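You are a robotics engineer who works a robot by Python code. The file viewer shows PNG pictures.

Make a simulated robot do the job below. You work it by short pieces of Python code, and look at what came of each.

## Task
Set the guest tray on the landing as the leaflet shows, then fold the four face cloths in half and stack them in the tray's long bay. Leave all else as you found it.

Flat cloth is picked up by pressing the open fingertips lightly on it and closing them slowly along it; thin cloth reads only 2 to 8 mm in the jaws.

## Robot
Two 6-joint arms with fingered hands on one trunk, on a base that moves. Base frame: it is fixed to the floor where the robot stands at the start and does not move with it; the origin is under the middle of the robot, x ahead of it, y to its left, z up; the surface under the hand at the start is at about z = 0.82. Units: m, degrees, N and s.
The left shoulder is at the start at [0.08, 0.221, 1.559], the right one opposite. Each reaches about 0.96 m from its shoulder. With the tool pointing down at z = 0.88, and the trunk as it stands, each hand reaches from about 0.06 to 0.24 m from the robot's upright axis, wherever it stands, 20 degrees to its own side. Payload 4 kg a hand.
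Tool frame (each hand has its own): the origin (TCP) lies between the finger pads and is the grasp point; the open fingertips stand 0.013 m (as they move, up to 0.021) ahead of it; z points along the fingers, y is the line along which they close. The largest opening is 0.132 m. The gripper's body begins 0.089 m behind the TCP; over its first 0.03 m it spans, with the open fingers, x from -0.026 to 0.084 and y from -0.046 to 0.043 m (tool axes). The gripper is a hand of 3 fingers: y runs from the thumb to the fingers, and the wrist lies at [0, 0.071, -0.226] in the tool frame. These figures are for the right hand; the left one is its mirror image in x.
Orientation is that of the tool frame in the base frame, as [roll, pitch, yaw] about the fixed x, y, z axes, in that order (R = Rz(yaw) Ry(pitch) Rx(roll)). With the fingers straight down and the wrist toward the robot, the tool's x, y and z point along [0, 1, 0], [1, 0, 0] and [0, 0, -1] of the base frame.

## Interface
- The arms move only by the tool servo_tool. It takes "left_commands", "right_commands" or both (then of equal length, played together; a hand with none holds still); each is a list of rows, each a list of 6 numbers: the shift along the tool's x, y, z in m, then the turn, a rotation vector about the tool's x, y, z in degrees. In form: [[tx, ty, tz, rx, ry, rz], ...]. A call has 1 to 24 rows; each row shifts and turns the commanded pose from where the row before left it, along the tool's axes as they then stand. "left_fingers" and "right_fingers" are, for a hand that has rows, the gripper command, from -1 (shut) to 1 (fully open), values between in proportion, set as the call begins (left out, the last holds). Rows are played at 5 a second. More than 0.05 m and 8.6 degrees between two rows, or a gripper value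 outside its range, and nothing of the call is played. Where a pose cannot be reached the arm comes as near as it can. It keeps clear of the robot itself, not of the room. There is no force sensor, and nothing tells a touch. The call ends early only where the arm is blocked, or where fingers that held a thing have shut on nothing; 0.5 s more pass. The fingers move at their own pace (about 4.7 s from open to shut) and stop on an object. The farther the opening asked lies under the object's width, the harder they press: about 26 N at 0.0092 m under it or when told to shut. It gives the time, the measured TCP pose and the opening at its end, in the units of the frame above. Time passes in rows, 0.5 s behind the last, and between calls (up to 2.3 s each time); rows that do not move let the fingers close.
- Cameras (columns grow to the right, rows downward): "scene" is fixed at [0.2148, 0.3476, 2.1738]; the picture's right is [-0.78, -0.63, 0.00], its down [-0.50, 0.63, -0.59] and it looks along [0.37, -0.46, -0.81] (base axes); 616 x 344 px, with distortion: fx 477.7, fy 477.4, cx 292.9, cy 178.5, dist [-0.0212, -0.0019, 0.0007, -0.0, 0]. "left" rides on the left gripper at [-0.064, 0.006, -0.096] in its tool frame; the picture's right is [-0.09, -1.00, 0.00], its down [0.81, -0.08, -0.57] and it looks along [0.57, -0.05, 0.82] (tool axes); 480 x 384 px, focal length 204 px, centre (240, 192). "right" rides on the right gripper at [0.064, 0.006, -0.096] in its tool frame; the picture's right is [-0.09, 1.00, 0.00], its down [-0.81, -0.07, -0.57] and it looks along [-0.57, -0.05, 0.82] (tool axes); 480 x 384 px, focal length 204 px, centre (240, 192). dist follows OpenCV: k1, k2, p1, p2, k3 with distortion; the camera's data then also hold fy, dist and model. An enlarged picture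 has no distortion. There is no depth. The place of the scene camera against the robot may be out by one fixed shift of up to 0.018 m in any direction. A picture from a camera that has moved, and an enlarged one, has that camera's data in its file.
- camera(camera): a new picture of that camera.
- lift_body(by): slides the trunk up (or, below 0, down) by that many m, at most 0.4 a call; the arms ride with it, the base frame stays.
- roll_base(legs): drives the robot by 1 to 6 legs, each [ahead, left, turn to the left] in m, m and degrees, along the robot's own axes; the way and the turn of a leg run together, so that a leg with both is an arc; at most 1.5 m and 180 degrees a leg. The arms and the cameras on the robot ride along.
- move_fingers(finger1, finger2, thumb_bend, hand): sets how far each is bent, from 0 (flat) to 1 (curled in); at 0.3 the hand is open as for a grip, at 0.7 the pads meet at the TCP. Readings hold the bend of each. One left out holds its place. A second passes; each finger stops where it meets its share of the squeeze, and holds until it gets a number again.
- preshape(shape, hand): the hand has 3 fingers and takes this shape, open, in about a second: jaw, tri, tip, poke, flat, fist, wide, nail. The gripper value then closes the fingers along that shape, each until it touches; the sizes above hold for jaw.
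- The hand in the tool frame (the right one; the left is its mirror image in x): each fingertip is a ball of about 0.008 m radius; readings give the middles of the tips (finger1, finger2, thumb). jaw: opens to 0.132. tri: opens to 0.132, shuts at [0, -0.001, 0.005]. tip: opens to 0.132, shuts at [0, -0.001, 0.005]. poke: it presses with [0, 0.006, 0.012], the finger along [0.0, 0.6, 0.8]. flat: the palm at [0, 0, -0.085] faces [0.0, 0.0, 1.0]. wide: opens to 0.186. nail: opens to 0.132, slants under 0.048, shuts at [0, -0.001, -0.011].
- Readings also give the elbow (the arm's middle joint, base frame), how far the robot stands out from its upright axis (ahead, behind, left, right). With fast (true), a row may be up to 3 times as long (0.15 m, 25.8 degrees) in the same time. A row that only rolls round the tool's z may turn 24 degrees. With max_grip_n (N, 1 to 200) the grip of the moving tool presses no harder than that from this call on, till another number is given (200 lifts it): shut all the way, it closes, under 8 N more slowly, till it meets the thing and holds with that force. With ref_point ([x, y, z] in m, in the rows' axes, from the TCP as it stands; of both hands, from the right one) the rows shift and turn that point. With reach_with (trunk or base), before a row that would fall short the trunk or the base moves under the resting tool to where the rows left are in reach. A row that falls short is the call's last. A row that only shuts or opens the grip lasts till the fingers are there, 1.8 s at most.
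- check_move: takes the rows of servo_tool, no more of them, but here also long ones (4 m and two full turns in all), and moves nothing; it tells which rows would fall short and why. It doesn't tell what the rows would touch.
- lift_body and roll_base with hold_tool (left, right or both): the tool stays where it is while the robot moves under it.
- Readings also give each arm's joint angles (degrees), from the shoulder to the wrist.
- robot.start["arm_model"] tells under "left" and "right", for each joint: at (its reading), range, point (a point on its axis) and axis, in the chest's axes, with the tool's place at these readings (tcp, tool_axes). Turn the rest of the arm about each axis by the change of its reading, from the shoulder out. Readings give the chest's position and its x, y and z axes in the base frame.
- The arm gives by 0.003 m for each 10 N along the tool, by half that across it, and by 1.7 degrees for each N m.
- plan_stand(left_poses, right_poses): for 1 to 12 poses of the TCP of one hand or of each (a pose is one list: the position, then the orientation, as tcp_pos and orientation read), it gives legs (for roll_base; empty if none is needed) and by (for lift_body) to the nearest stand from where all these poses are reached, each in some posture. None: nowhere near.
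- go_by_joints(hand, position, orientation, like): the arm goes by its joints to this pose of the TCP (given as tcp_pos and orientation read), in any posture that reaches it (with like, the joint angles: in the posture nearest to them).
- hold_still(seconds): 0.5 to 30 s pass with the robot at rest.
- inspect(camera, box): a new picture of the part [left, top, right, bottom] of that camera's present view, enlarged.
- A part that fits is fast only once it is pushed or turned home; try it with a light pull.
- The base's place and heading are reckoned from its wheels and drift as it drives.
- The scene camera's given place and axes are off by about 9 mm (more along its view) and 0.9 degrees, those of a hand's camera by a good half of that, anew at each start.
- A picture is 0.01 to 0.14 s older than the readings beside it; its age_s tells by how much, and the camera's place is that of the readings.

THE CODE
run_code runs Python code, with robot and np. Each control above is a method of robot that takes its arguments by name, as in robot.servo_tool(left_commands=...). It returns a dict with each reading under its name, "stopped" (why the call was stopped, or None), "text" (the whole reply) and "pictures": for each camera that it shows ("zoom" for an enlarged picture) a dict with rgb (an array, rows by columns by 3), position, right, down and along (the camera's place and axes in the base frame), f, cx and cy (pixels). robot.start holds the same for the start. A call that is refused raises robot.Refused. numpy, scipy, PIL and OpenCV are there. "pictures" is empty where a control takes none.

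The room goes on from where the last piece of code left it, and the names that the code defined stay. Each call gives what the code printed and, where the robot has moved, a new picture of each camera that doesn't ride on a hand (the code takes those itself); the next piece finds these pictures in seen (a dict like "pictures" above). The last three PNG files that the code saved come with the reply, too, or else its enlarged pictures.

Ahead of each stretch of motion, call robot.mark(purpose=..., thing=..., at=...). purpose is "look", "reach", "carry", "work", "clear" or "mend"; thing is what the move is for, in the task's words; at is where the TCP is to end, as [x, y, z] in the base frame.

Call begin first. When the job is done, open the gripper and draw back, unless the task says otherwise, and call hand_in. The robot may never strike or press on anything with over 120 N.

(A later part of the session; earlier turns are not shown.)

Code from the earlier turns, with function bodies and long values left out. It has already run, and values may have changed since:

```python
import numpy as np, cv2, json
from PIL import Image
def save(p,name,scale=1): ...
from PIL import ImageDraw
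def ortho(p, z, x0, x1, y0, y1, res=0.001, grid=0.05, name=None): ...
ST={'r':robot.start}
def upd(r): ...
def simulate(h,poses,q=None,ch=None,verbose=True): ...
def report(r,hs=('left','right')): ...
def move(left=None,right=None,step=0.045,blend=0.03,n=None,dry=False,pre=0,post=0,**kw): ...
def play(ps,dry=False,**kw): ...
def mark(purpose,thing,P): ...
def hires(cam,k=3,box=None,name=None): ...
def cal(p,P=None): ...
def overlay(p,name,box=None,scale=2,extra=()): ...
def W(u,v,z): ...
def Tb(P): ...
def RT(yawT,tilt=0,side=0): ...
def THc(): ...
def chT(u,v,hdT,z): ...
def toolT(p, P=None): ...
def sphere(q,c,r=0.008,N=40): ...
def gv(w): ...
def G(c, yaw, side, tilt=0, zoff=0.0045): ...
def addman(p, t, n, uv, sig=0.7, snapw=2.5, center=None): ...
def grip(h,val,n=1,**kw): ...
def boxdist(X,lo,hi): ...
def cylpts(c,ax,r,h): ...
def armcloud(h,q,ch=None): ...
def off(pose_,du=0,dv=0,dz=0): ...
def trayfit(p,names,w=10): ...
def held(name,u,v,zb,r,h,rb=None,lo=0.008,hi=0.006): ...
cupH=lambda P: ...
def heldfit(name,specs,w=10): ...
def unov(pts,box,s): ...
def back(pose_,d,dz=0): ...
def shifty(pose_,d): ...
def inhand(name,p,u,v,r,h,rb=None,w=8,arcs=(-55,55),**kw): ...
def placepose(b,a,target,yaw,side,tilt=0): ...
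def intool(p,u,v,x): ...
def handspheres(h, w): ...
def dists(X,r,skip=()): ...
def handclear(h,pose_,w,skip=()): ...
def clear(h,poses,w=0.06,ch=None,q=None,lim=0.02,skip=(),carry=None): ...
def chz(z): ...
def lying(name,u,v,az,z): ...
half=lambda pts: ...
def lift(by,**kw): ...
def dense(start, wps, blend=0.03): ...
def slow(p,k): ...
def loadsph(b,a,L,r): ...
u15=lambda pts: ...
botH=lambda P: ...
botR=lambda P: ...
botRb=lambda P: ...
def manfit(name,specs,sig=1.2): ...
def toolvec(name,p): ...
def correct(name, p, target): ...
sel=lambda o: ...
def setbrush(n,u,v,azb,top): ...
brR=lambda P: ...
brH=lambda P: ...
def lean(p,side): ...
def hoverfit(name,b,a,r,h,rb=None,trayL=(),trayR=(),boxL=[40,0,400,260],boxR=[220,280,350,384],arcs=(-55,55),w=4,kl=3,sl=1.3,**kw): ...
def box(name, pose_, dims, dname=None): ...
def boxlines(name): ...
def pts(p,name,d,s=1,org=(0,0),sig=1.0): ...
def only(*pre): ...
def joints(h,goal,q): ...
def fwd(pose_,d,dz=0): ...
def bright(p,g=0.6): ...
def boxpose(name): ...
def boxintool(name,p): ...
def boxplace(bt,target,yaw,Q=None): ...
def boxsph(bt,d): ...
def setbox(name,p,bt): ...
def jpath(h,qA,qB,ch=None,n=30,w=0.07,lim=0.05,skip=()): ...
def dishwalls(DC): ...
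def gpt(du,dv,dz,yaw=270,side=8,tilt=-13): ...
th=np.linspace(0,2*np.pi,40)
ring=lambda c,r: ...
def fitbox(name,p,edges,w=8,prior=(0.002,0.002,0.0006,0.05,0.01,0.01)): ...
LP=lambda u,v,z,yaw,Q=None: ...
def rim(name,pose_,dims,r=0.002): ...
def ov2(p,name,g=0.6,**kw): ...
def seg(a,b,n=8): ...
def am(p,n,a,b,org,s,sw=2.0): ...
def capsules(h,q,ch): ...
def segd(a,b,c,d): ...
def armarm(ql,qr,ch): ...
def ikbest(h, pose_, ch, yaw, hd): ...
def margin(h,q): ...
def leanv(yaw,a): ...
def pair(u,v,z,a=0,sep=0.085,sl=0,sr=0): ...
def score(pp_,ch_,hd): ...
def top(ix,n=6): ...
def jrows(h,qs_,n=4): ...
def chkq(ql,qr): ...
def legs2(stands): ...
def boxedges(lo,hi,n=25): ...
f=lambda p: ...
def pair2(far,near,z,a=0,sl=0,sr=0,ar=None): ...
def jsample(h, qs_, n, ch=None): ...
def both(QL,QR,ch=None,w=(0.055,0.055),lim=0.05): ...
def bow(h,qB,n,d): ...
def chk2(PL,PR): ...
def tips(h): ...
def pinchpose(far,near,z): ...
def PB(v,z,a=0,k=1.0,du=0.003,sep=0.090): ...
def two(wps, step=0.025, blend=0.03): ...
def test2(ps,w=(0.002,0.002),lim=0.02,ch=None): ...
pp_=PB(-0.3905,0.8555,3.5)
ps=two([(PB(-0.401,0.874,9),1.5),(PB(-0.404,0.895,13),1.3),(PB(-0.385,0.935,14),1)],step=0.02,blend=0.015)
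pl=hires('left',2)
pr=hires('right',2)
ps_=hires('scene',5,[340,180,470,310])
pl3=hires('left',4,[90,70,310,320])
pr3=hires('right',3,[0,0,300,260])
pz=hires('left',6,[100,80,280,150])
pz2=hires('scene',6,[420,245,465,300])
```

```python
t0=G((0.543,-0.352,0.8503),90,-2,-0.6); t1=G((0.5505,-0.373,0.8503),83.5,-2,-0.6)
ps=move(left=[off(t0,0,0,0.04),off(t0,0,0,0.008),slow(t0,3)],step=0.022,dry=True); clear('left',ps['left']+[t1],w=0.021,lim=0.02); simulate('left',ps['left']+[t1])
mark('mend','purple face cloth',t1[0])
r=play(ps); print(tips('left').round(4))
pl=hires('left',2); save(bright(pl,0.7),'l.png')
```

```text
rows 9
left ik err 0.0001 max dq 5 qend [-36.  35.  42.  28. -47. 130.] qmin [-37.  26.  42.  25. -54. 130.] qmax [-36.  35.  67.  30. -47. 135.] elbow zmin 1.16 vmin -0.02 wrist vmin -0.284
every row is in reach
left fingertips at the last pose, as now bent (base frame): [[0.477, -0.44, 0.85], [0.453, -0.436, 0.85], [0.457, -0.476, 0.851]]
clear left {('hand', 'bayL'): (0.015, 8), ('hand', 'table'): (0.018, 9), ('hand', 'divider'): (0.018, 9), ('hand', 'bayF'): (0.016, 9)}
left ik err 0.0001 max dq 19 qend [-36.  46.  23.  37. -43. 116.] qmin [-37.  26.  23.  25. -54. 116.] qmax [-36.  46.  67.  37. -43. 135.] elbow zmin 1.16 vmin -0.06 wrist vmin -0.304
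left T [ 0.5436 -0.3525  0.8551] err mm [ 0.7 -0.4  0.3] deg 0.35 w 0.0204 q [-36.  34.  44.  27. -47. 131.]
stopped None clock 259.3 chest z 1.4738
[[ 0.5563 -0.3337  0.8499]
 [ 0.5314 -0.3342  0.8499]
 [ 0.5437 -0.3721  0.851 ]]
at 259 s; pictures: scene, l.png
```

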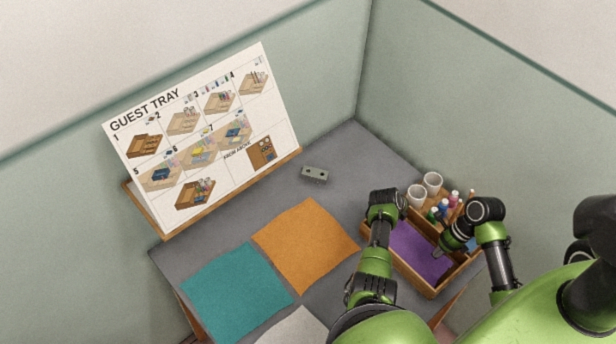

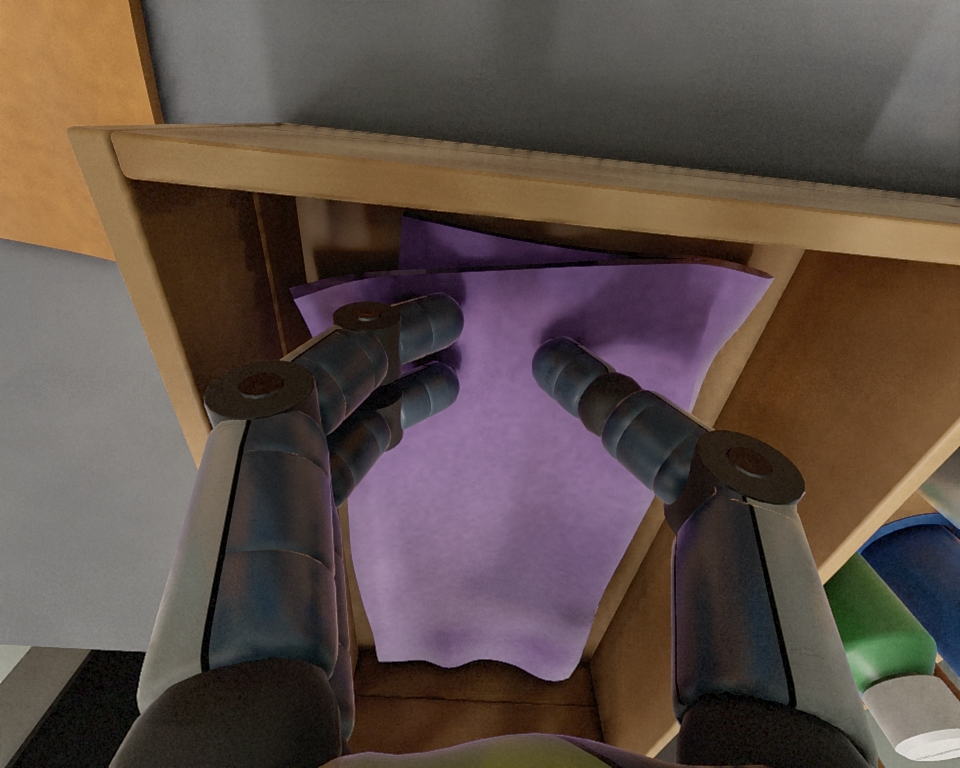

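```python
tm=G((0.5465,-0.363,0.8497),87,-2,-0.6)
r=play({'left':[off(t0,0,0,-0.0005),G((0.545,-0.357,0.8497),88.5,-2,-0.6),tm]}); print(tips('left').round(4))
pl2=hires('left',2); save(bright(pl2,0.7),'l.png')
a=ortho(cal(bright(pl,0.6)),0.839,0.44,0.61,-0.46,-0.27,res=0.0003,grid=0.02,name='a0.png'); a=ortho(cal(bright(pl2,0.6)),0.839,0.44,0.61,-0.46,-0.27,res=0.0003,grid=0.02,name='b0.png')
Image.fromarray(np.hstack([np.array(Image.open(n)) for n in('a0.png','b0.png')])).save('a.png')
```

```text
left T [ 0.5465 -0.3634  0.8546] err mm [ 0.2 -0.4  0.4] deg 0.30 w 0.0204 q [-36.  38.  38.  30. -46. 126.]
stopped None clock 260.5 chest z 1.4738
[[ 0.5603 -0.3454  0.8494]
 [ 0.5362 -0.3439  0.8491]
 [ 0.5456 -0.3831  0.8505]]
at 261 s; pictures: scene, a0.png, b0.png, a.png
```

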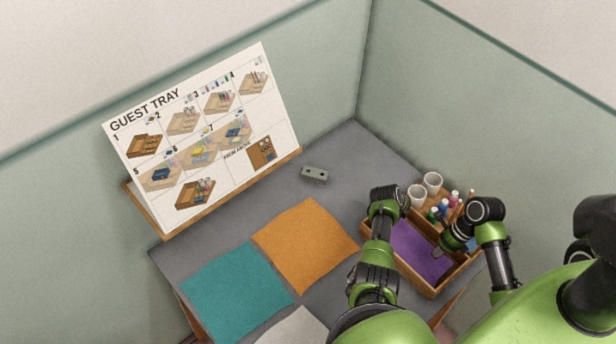

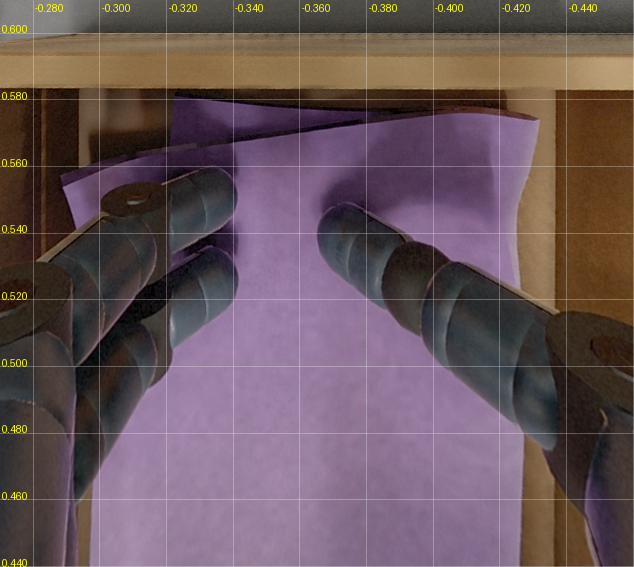

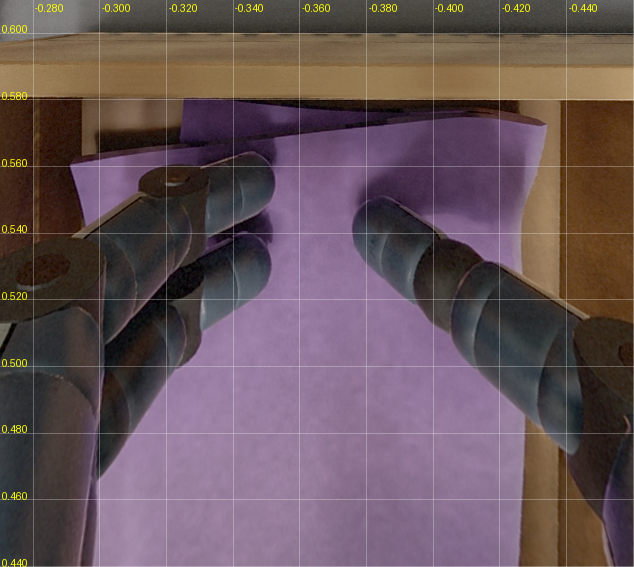

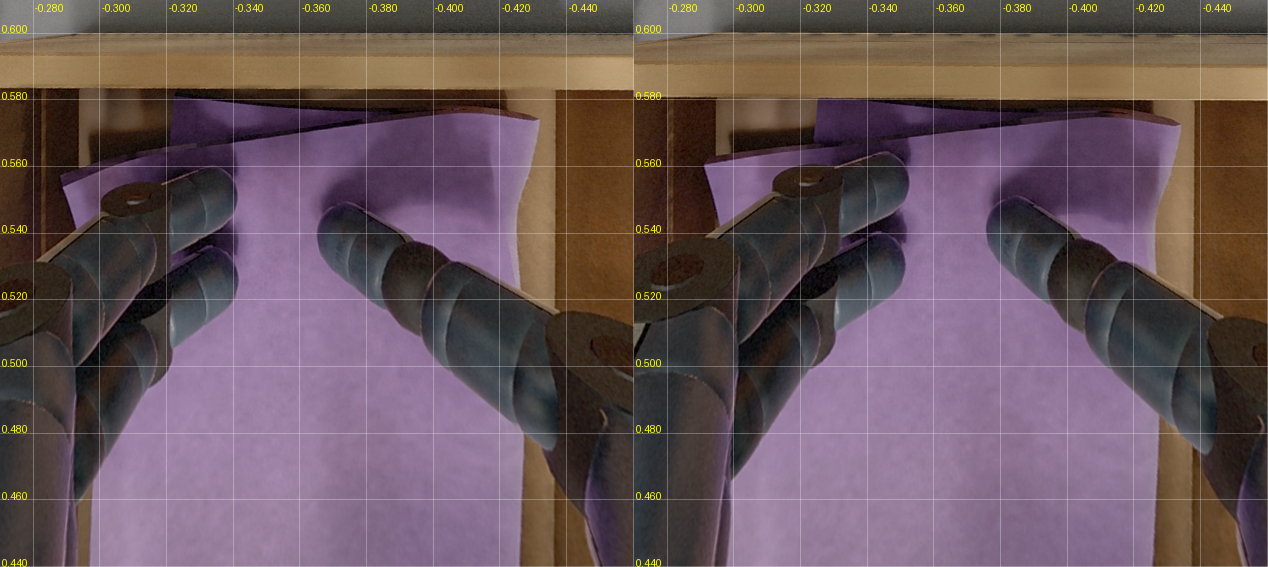

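```python
t2=G((0.5465,-0.363,0.8484),87,-2,-1.2); t3=G((0.5495,-0.371,0.8484),84.5,-2,-1.2)
r=play({'left':[t2,t2,G((0.548,-0.367,0.8484),85.7,-2,-1.2),t3]}); print(tips('left').round(4))
pl3=hires('left',2)
a=ortho(cal(bright(pl3,0.6)),0.838,0.40,0.61,-0.46,-0.27,res=0.0003,grid=0.02); b_=ortho(cal(bright(pl2,0.6)),0.838,0.40,0.61,-0.46,-0.27,res=0.0003,grid=0.02)
def gridded(raw,u1,v1,res,g=0.02):
    im=Image.fromarray(raw); d=ImageDraw.Draw(im,'RGBA')
    for gx in np.arange(np.floor(u1/g)*g,u1-raw.shape[0]*res,-g): y=(u1-gx)/res; d.line([(0,y),(im.width,y)],fill=(255,255,255,60)); d.text((2,y-10),'%.2f'%gx,fill=(255,255,0,255))
    for gy in np.arange(np.floor(v1/g)*g,v1-raw.shape[1]*res,-g): x=(v1-gy)/res; d.line([(x,0),(x,im.height)],fill=(255,255,255,60)); d.text((x+2,2),'%.2f'%gy,fill=(255,255,0,255))
    return np.array(im)
Image.fromarray(np.hstack([gridded(x,0.61,-0.27,0.0003) for x in(b_,a)])).save('a.png'); save(bright(pl3,0.7),'l.png')
```

```text
left T [ 0.5502 -0.3719  0.853 ] err mm [ 0.9 -0.9  0.1] deg 0.23 w 0.0204 q [-36.  43.  28.  34. -44. 120.]
stopped None clock 261.8 chest z 1.4738
[[ 0.5648 -0.3544  0.8479]
 [ 0.5407 -0.3519  0.8478]
 [ 0.5484 -0.3915  0.8487]]
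at 262 s; pictures: scene, a.png, l.png
```

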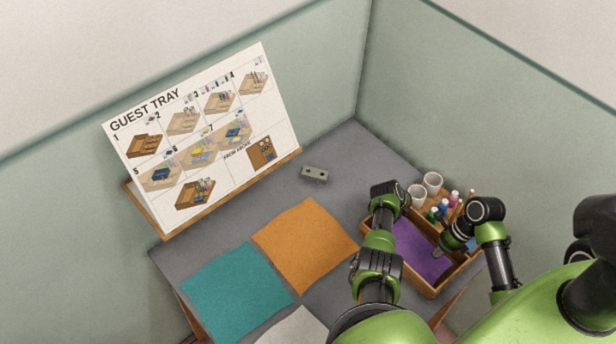

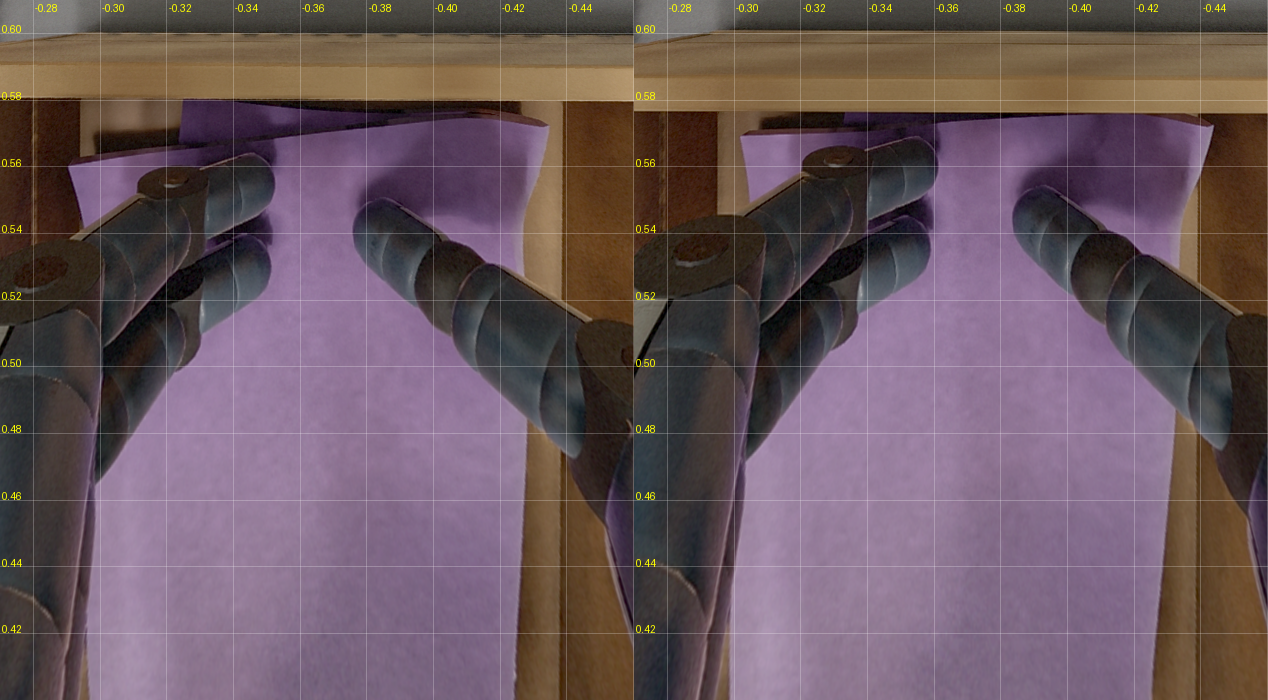

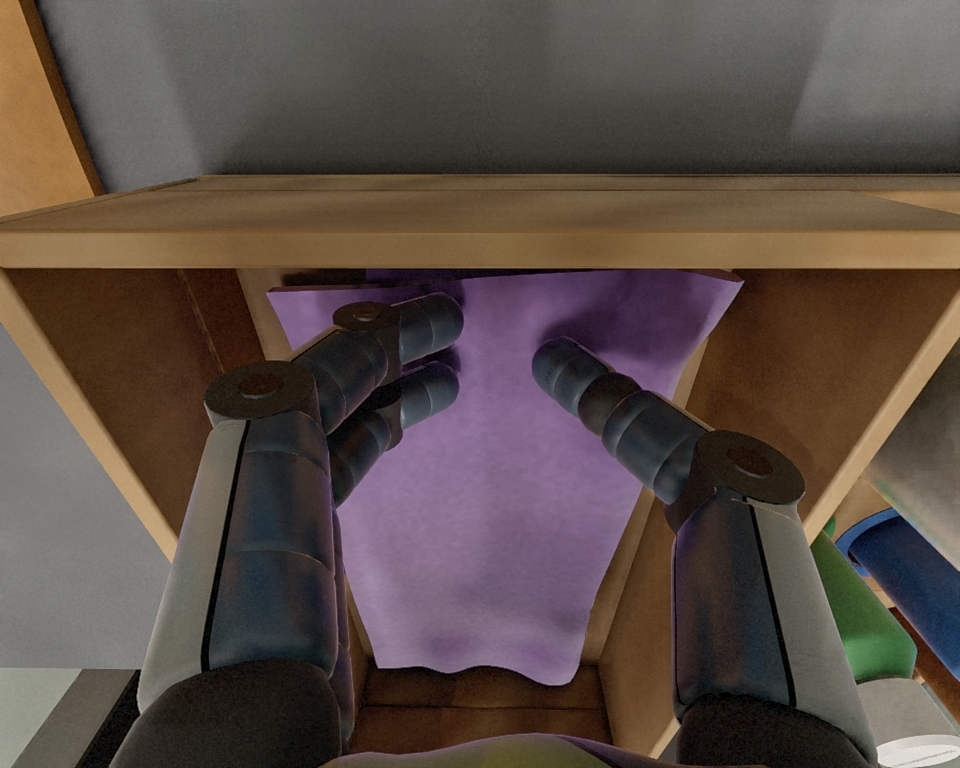

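```python
h0=G((0.549,-0.362,0.874),90,-1,0)
r=move(left=[slow(off(t3,0,0,0.008),1.5),h0],step=0.014)
pl=hires('left',3,[80,60,420,360])
Image.fromarray(gridded(ortho(cal(bright(pl,0.6)),0.836,0.44,0.61,-0.46,-0.27,res=0.0002,grid=0),0.61,-0.27,0.0002,0.01)).save('a.png')
r=upd(robot.move_fingers(hand='left',finger1=0.42,finger2=0.9,thumb_bend=0.9)); print(r['left_fingertips'],r['left_bend'],r['stopped']); print(tips('left').round(4))
pl2=hires('left',2); save(bright(pl2,0.7),'l.png'); pr=hires('right',2); save(bright(pr,0.7),'r.png')
```

```text
left T [ 0.5492 -0.3625  0.8784] err mm [ 0.3 -0.5 -0.1] deg 0.25 w 0.0207 q [-36.  36.  46.  28. -50. 132.]
stopped None clock 263.2 chest z 1.4738
[[-0.0121, 0.0458, 0.0069], [0.0117, 0.0065, 0.0014], [-0.0007, 0.0064, -0.0064]] [0.46, 0.72, 0.86] None
[[ 0.5615 -0.3168  0.8719]
 [ 0.5376 -0.356   0.8767]
 [ 0.5498 -0.3562  0.8848]]
at 265 s; pictures: scene, a.png, l.png, r.png
```

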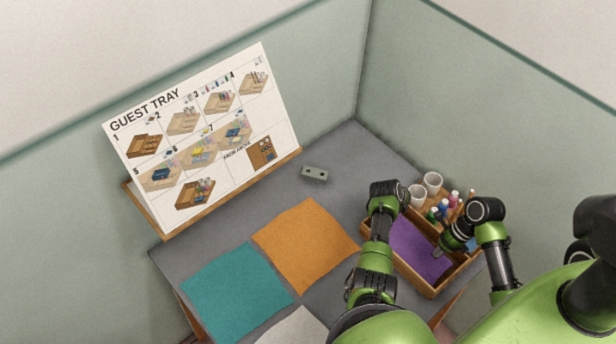

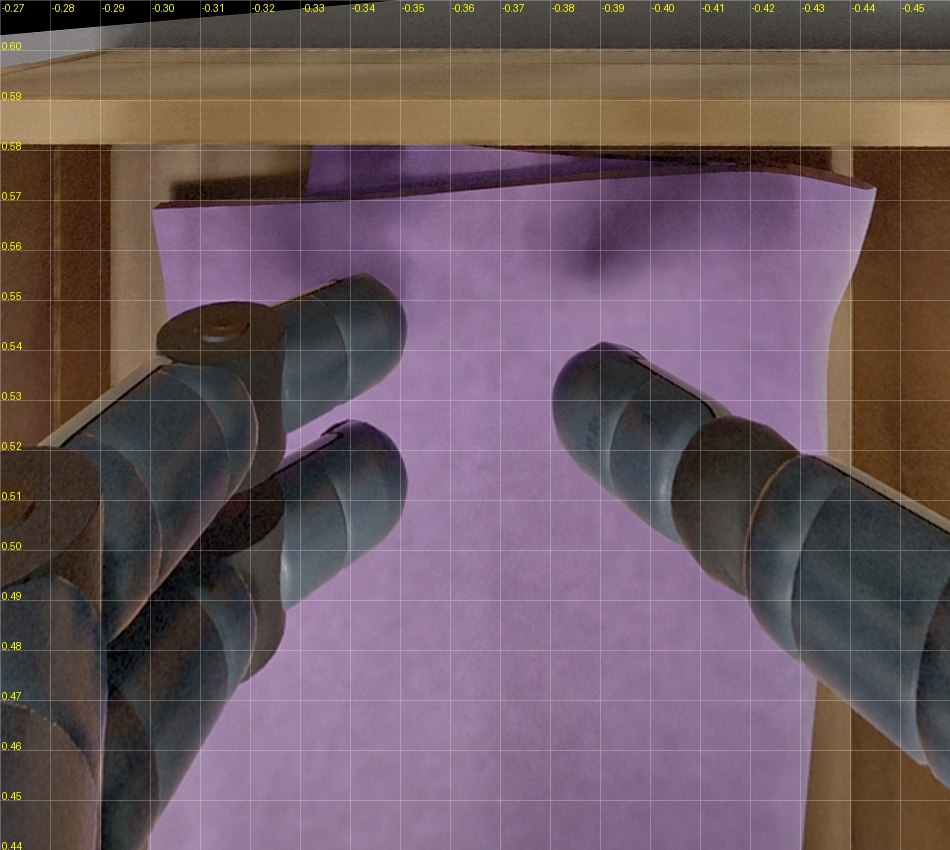

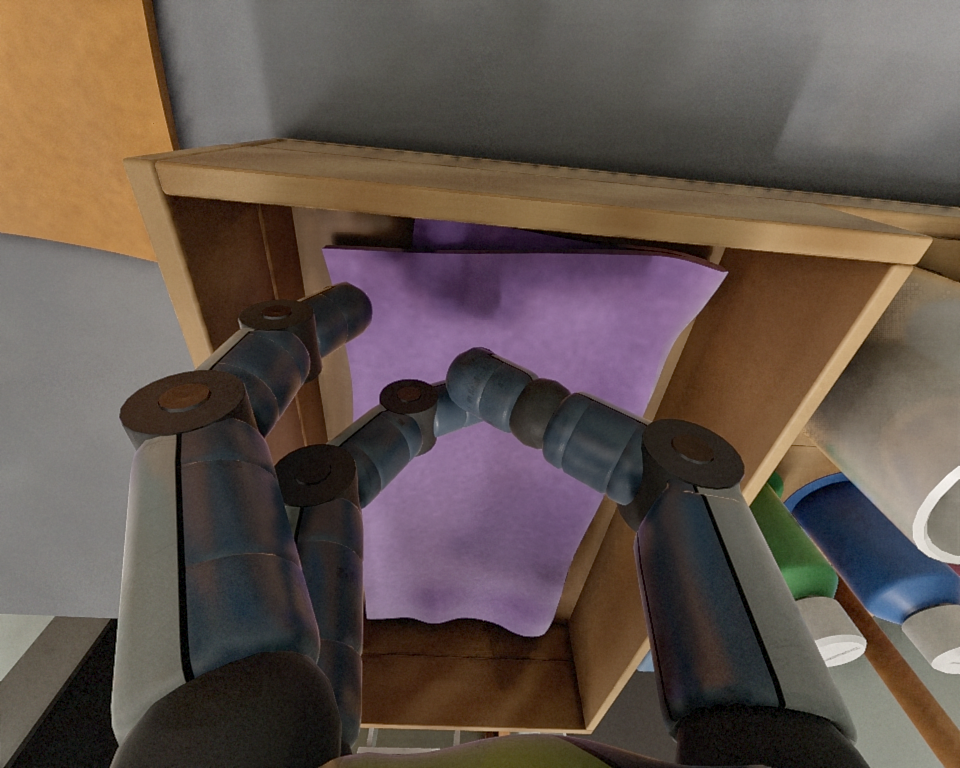

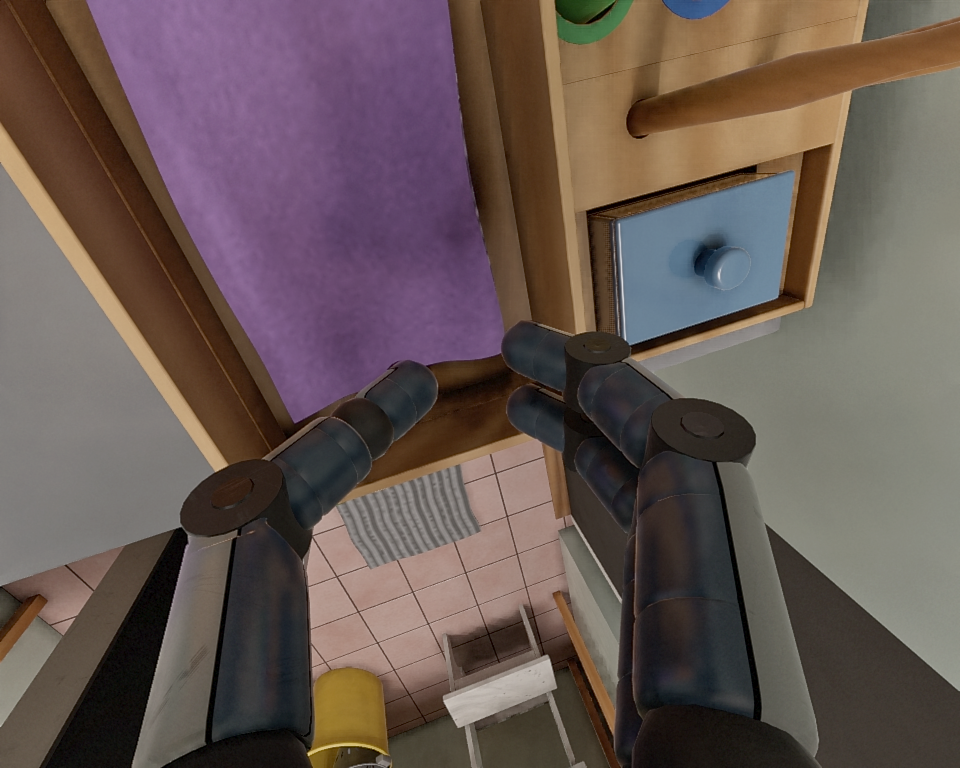

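```python
rr=robot.camera(camera='left'); upd(rr); print(ST['r']['left_fingertips'],ST['r']['left_bend'],ST['r']['clock'])
f1=np.array(ST['r']['left_fingertips'][0])
def F1(c,yaw=90,side=4,tilt=4): R=RT(yaw,tilt,side); return W(*c)-R@f1,R
s0=F1((0.560,-0.3075,0.8428)); s1=F1((0.5655,-0.3225,0.8428))
for p in(s0,s1): print([Tb(p[0]+p[1]@np.array(t)).round(4).tolist() for t in ST['r']['left_fingertips']],{k:round(v,4) for k,v in handclear('left',p,2*(f1[1]-0.008)).items() if v<0.015})
simulate('left',[off(s0,0,0,0.01),s0,s1])
```

```text
[[-0.0121, 0.0458, 0.0069], [0.0117, 0.0065, 0.0014], [-0.0007, 0.0064, -0.0064]] [0.46, 0.72, 0.86] 264.5
[[0.56, -0.3075, 0.8428], [0.5366, -0.3462, 0.8527], [0.5496, -0.3458, 0.8596]] {'table': 0.0127, 'bayL': -0.0016}
[[0.5655, -0.3225, 0.8428], [0.5421, -0.3612, 0.8527], [0.5551, -0.3608, 0.8596]] {'table': 0.0127, 'divider': 0.0119, 'bayL': 0.0134, 'bayF': 0.0126}
left ik err 0.0000 max dq 12 qend [-33.  44.  25.  44. -43. 117.] qmin [-33.  36.  25.  39. -49. 117.] qmax [-33.  44.  41.  44. -43. 124.] elbow zmin 1.19 vmin -0.04 wrist vmin -0.281
at 265 s; pictures: none, as the robot has not moved
```

```python
pl2=hires('left',4,[120,110,280,230]); c=cal(pl2); o_,R_=toolT(pl2)
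def ballring(t,r=0.008):
    X=o_+R_@np.array(t); d=X-c['position']; d/=np.linalg.norm(d); a=np.cross(d,[1,0,0]); a/=np.linalg.norm(a); b=np.cross(d,a); return X+r*(np.cos(th)[:,None]*a+np.sin(th)[:,None]*b)
ov2(pl2,'a.png',scale=2,extra=[ballring(f1),ballring((-0.0121,0.054,0.0066)),ballring(ST['r']['left_fingertips'][2])]); print(rr.keys())
```

```text
dict_keys(['stopped', 'text', 'taken', 'pictures'])
at 265 s; pictures: a.png
```

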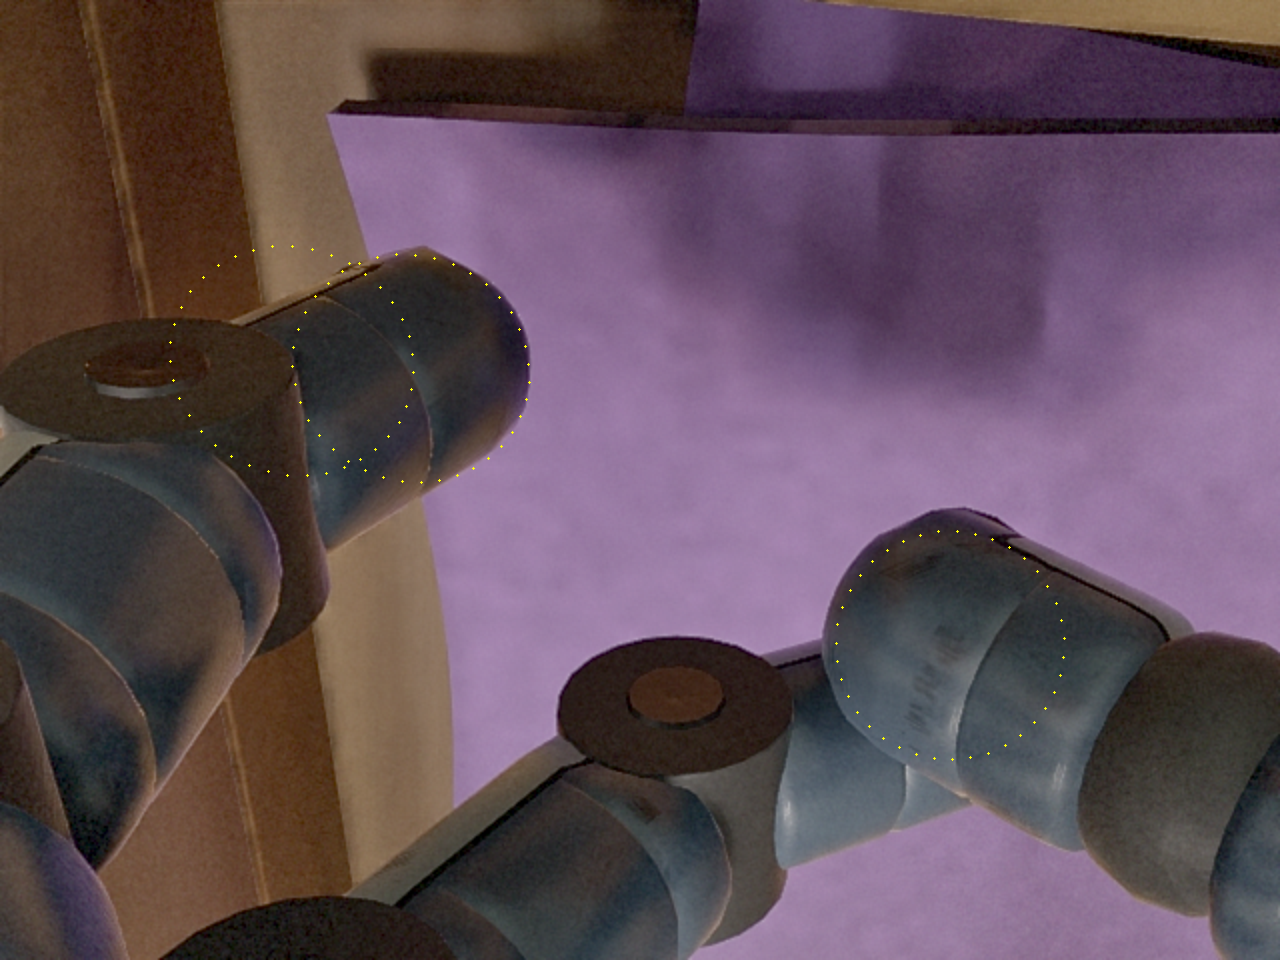

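```python
def F1(c,yaw=90,side=4,tilt=1.5): R=RT(yaw,tilt,side); return W(*c)-R@f1,R
r=move(left=[F1((0.560,-0.3145,0.854))],step=0.012); print(r['left_fingertips'],r['left_bend']); print(tips('left').round(4))
f1=np.array(r['left_fingertips'][0])
s0=F1((0.560,-0.3080,0.8428)); s1=F1((0.5655,-0.3225,0.8428))
for p in(s0,s1): print([Tb(p[0]+p[1]@np.array(t)).round(4).tolist() for t in ST['r']['left_fingertips']],{k:round(v,4) for k,v in handclear('left',p,2*(f1[1]-0.008)).items() if v<0.015})
_=simulate('left',[off(s0,0,0,0.01),s0,s1])
pl2=hires('left',2); save(bright(pl2,0.7),'l.png')
```

```text
left T [ 0.549  -0.3609  0.8636] err mm [ 0.6 -0.8  0.7] deg 0.41 w 0.0312 q [-34.  39.  38.  36. -49. 126.]
stopped None clock 265.8 chest z 1.4738
[[-0.0117, 0.053, 0.0049], [0.0117, 0.0065, 0.0014], [0.0001, 0.0105, -0.0084]] [0.43, 0.72, 0.86]
[[ 0.5604 -0.3081  0.8566]
 [ 0.5372 -0.3544  0.8628]
 [ 0.5494 -0.3502  0.8717]]
[[0.56, -0.308, 0.8428], [0.5369, -0.3543, 0.8491], [0.5492, -0.3501, 0.858]] {'table': 0.0107, 'divider': 0.0133, 'bayL': 0.0048}
[[0.5655, -0.3225, 0.8428], [0.5424, -0.3688, 0.8491], [0.5547, -0.3646, 0.858]] {'table': 0.0107, 'divider': -0.0012, 'bayF': 0.0123, 'deck': 0.0074}
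left ik err 0.0087 max dq 9 qend [-34.  48.  17.  42. -40. 118.] qmin [-34.  41.  17.  38. -47. 118.] qmax [-34.  48.  32.  42. -40. 124.] elbow zmin 1.22 vmin -0.06 wrist vmin -0.293
at 266 s; pictures: scene, l.png
```

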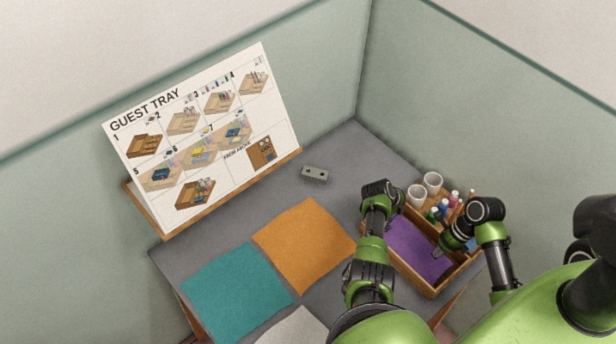

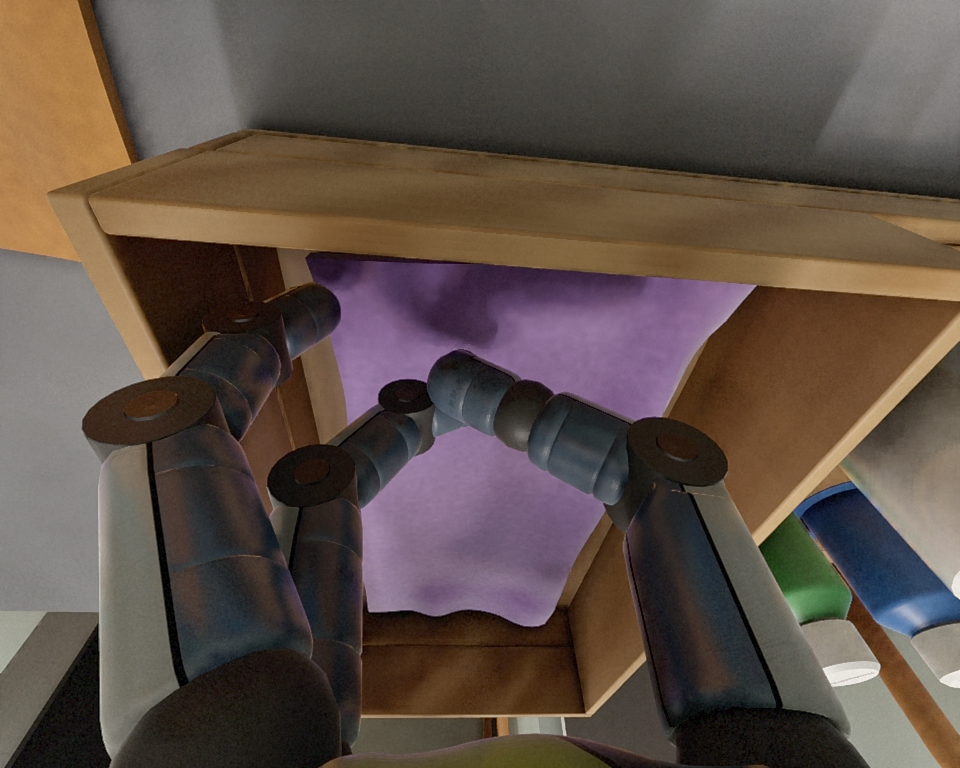

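```python
s0=F1((0.5605,-0.3078,0.8424),103,3,3)
print([Tb(s0[0]+s0[1]@np.array(t)).round(4).tolist() for t in ST['r']['left_fingertips']],{k:round(v,4) for k,v in handclear('left',s0,2*(f1[1]-0.008)).items() if v<0.015})
r=move(left=[off(s0,0,0,0.007),slow(s0,4)],step=0.018); print(tips('left').round(4))
r=upd(robot.move_fingers(hand='left',finger1=0.52)); print(r['left_fingertips'],r['left_bend']); print(tips('left').round(4)); report(r,('left',))
pl2=hires('left',2); save(bright(pl2,0.7),'l.png'); ps_=hires('scene',6,[350,190,440,270]); save(bright(ps_,0.7),'s.png',1.5)
```

```text
[[0.5605, -0.3078, 0.8424], [0.5483, -0.358, 0.8495], [0.5591, -0.3509, 0.8585]] {'table': 0.0103, 'divider': 0.0147, 'bayL': 0.0038, 'bayF': 0.0049}
left T [ 0.5615 -0.363   0.851 ] err mm [ 0.2 -1.3  0.3] deg 0.35 w 0.0315 q [-34.  38.  37.  29. -39. 140.]
stopped None clock 268.0 chest z 1.4738
[[ 0.5605 -0.3076  0.8432]
 [ 0.5485 -0.3594  0.8498]
 [ 0.5593 -0.3523  0.8589]]
[[-0.0124, 0.0428, 0.0058], [0.0117, 0.0065, 0.0014], [0.0001, 0.0105, -0.0084]] [0.48, 0.72, 0.86]
[[ 0.5636 -0.3183  0.842 ]
 [ 0.5485 -0.3588  0.8494]
 [ 0.5592 -0.3517  0.8584]]
left T [ 0.5614 -0.3624  0.8506] err mm [ 0.2 -0.7 -0.1] deg 0.25 w 0.0222 q [-34.  37.  37.  30. -39. 140.]
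stopped None clock 269.0 chest z 1.4738
at 269 s; pictures: scene, l.png, s.png
```

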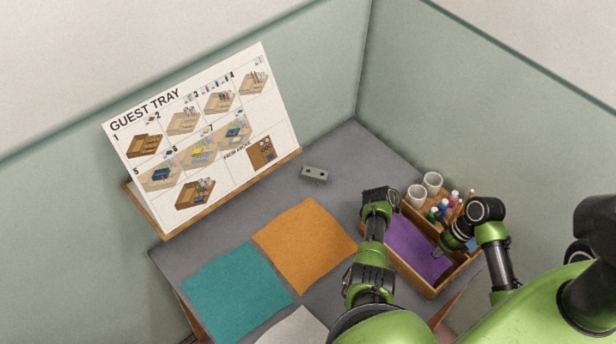

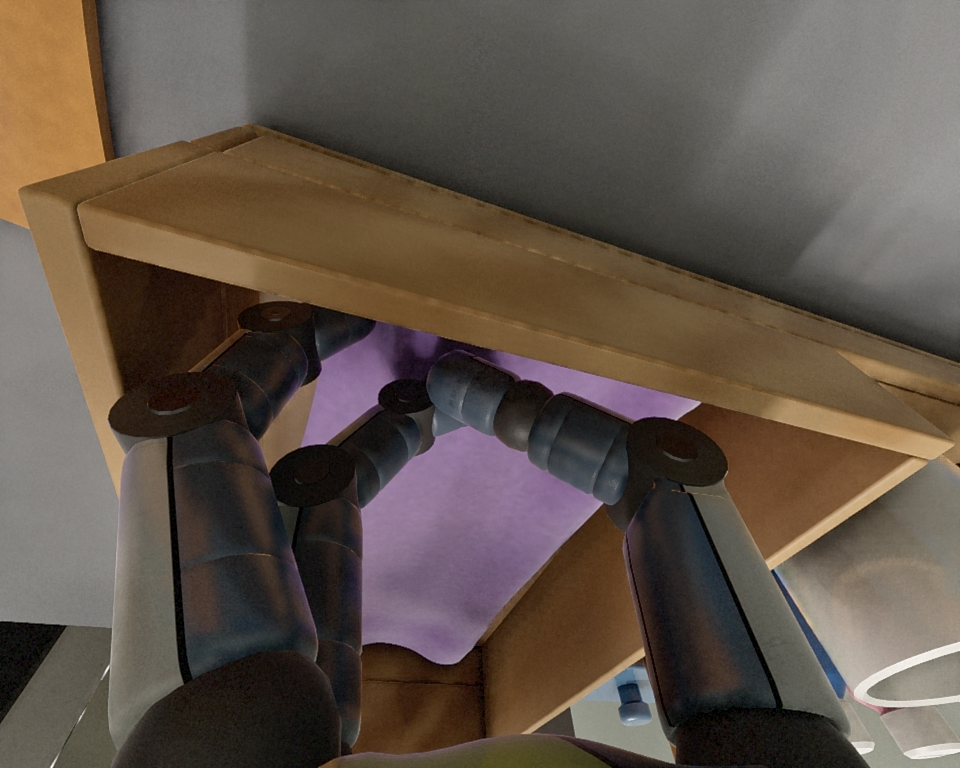

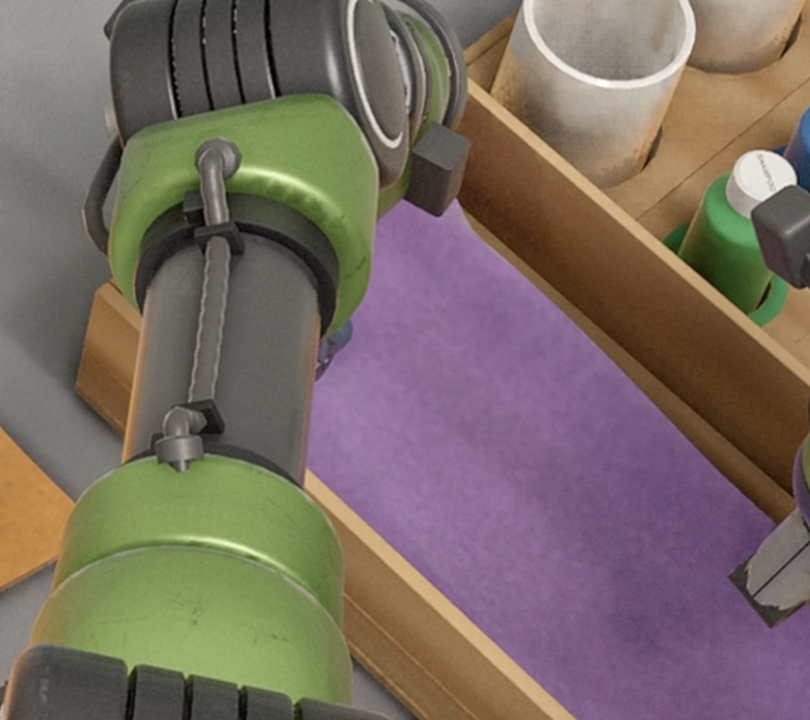

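```python
pl3=hires('left',4,[100,120,380,350]); pr=hires('right',3,[0,0,300,260])
a=gridded(ortho(cal(bright(pl3,0.6)),0.838,0.38,0.60,-0.46,-0.27,res=0.0003,grid=0),0.60,-0.27,0.0003,0.01); b_=gridded(ortho(cal(bright(pl,0.6)),0.838,0.38,0.60,-0.46,-0.27,res=0.0003,grid=0),0.60,-0.27,0.0003,0.01)
Image.fromarray(np.hstack([b_,a])).save('a.png'); save(bright(pl3,0.6),'b.png')
```

```text
at 269 s; pictures: a.png, b.png
```

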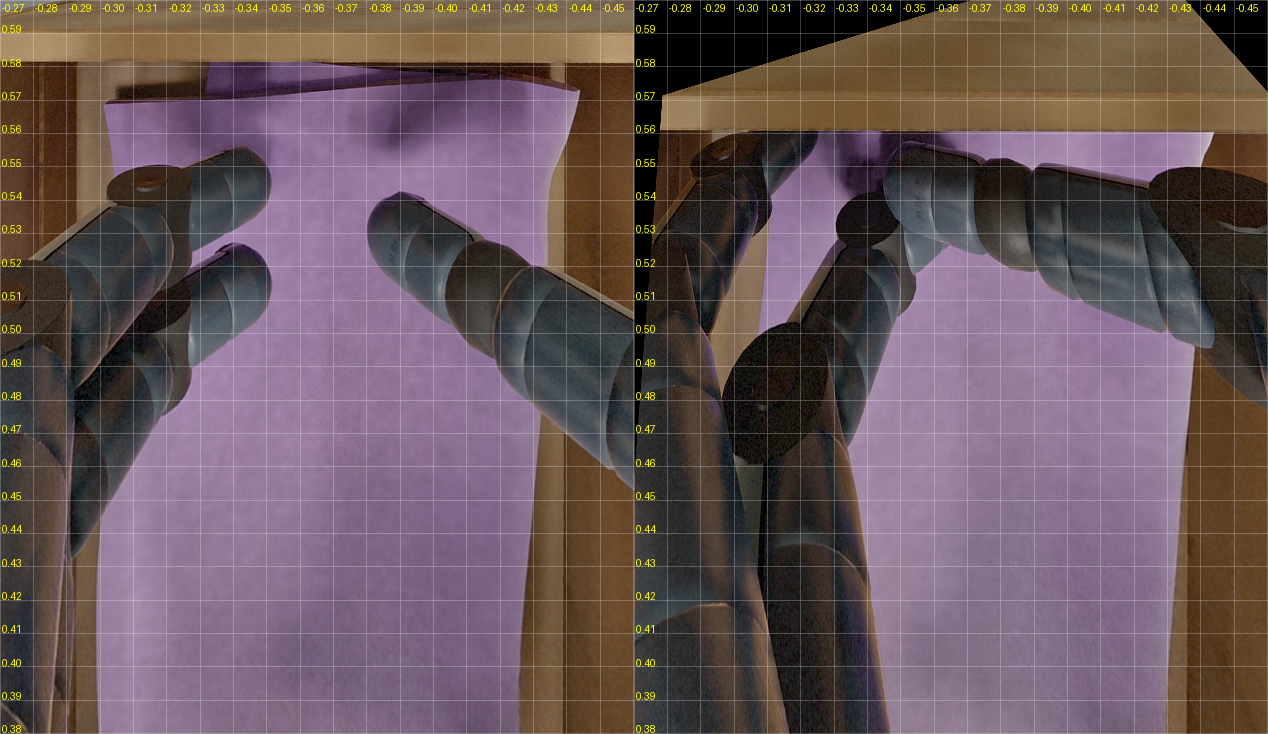

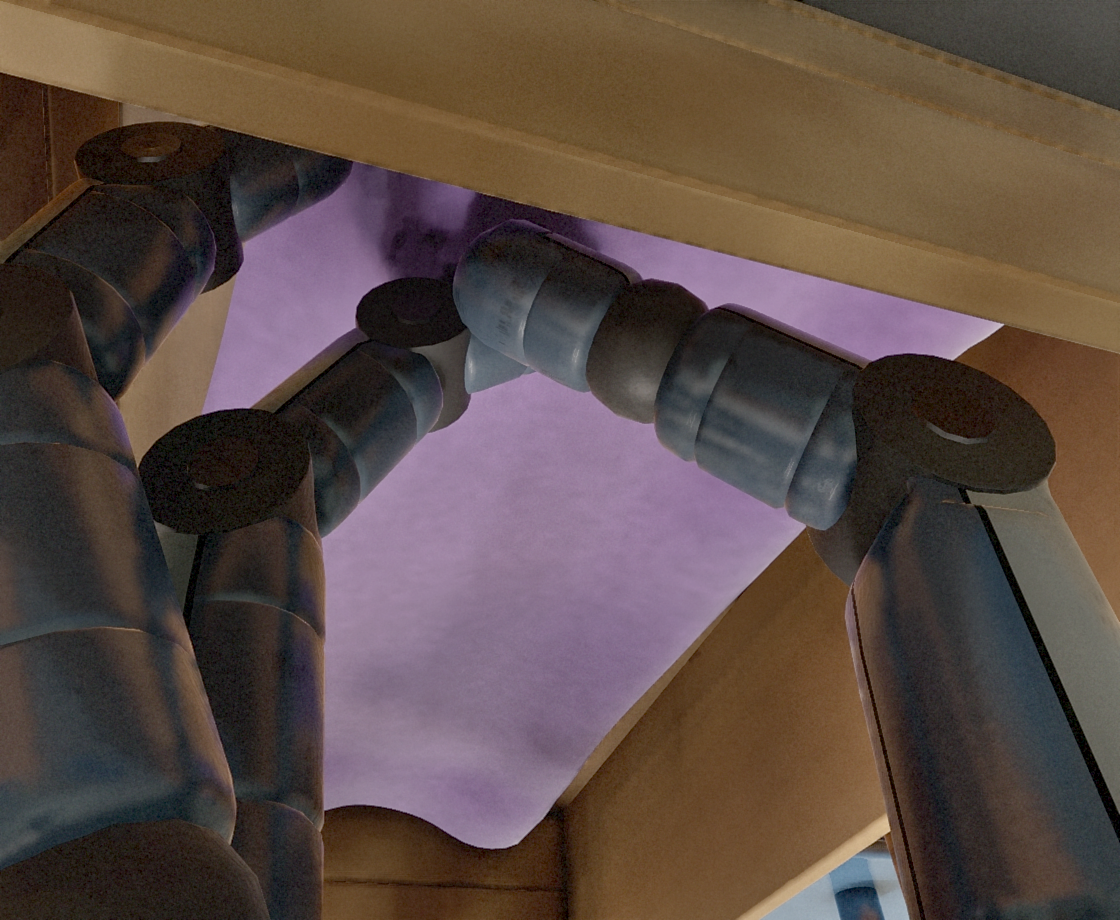

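```python
r=upd(robot.move_fingers(hand='left',finger1=0.555)); print(r['left_fingertips'],r['left_bend']); print(tips('left').round(4)); report(r,('left',))
pl3=hires('left',4,[100,120,380,350]); ps_=hires('scene',6,[350,190,440,270]); save(bright(ps_,0.7),'s.png',1.5)
b_=gridded(ortho(cal(bright(pl3,0.6)),0.838,0.38,0.60,-0.46,-0.27,res=0.0003,grid=0),0.60,-0.27,0.0003,0.01)
Image.fromarray(np.hstack([a,b_])).save('a.png'); save(bright(pl3,0.6),'b.png')
```

```text
[[-0.0118, 0.0331, 0.0065], [0.0117, 0.0065, 0.0014], [0.0001, 0.0105, -0.0084]] [0.55, 0.72, 0.86]
[[ 0.5651 -0.3281  0.8419]
 [ 0.5484 -0.3589  0.8495]
 [ 0.5592 -0.3518  0.8585]]
left T [ 0.5614 -0.3625  0.8507] err mm [ 0.1 -0.8  0. ] deg 0.23 w 0.0138 q [-34.  37.  37.  30. -39. 140.]
stopped None clock 269.9 chest z 1.4738
at 270 s; pictures: scene, s.png, a.png, b.png
```

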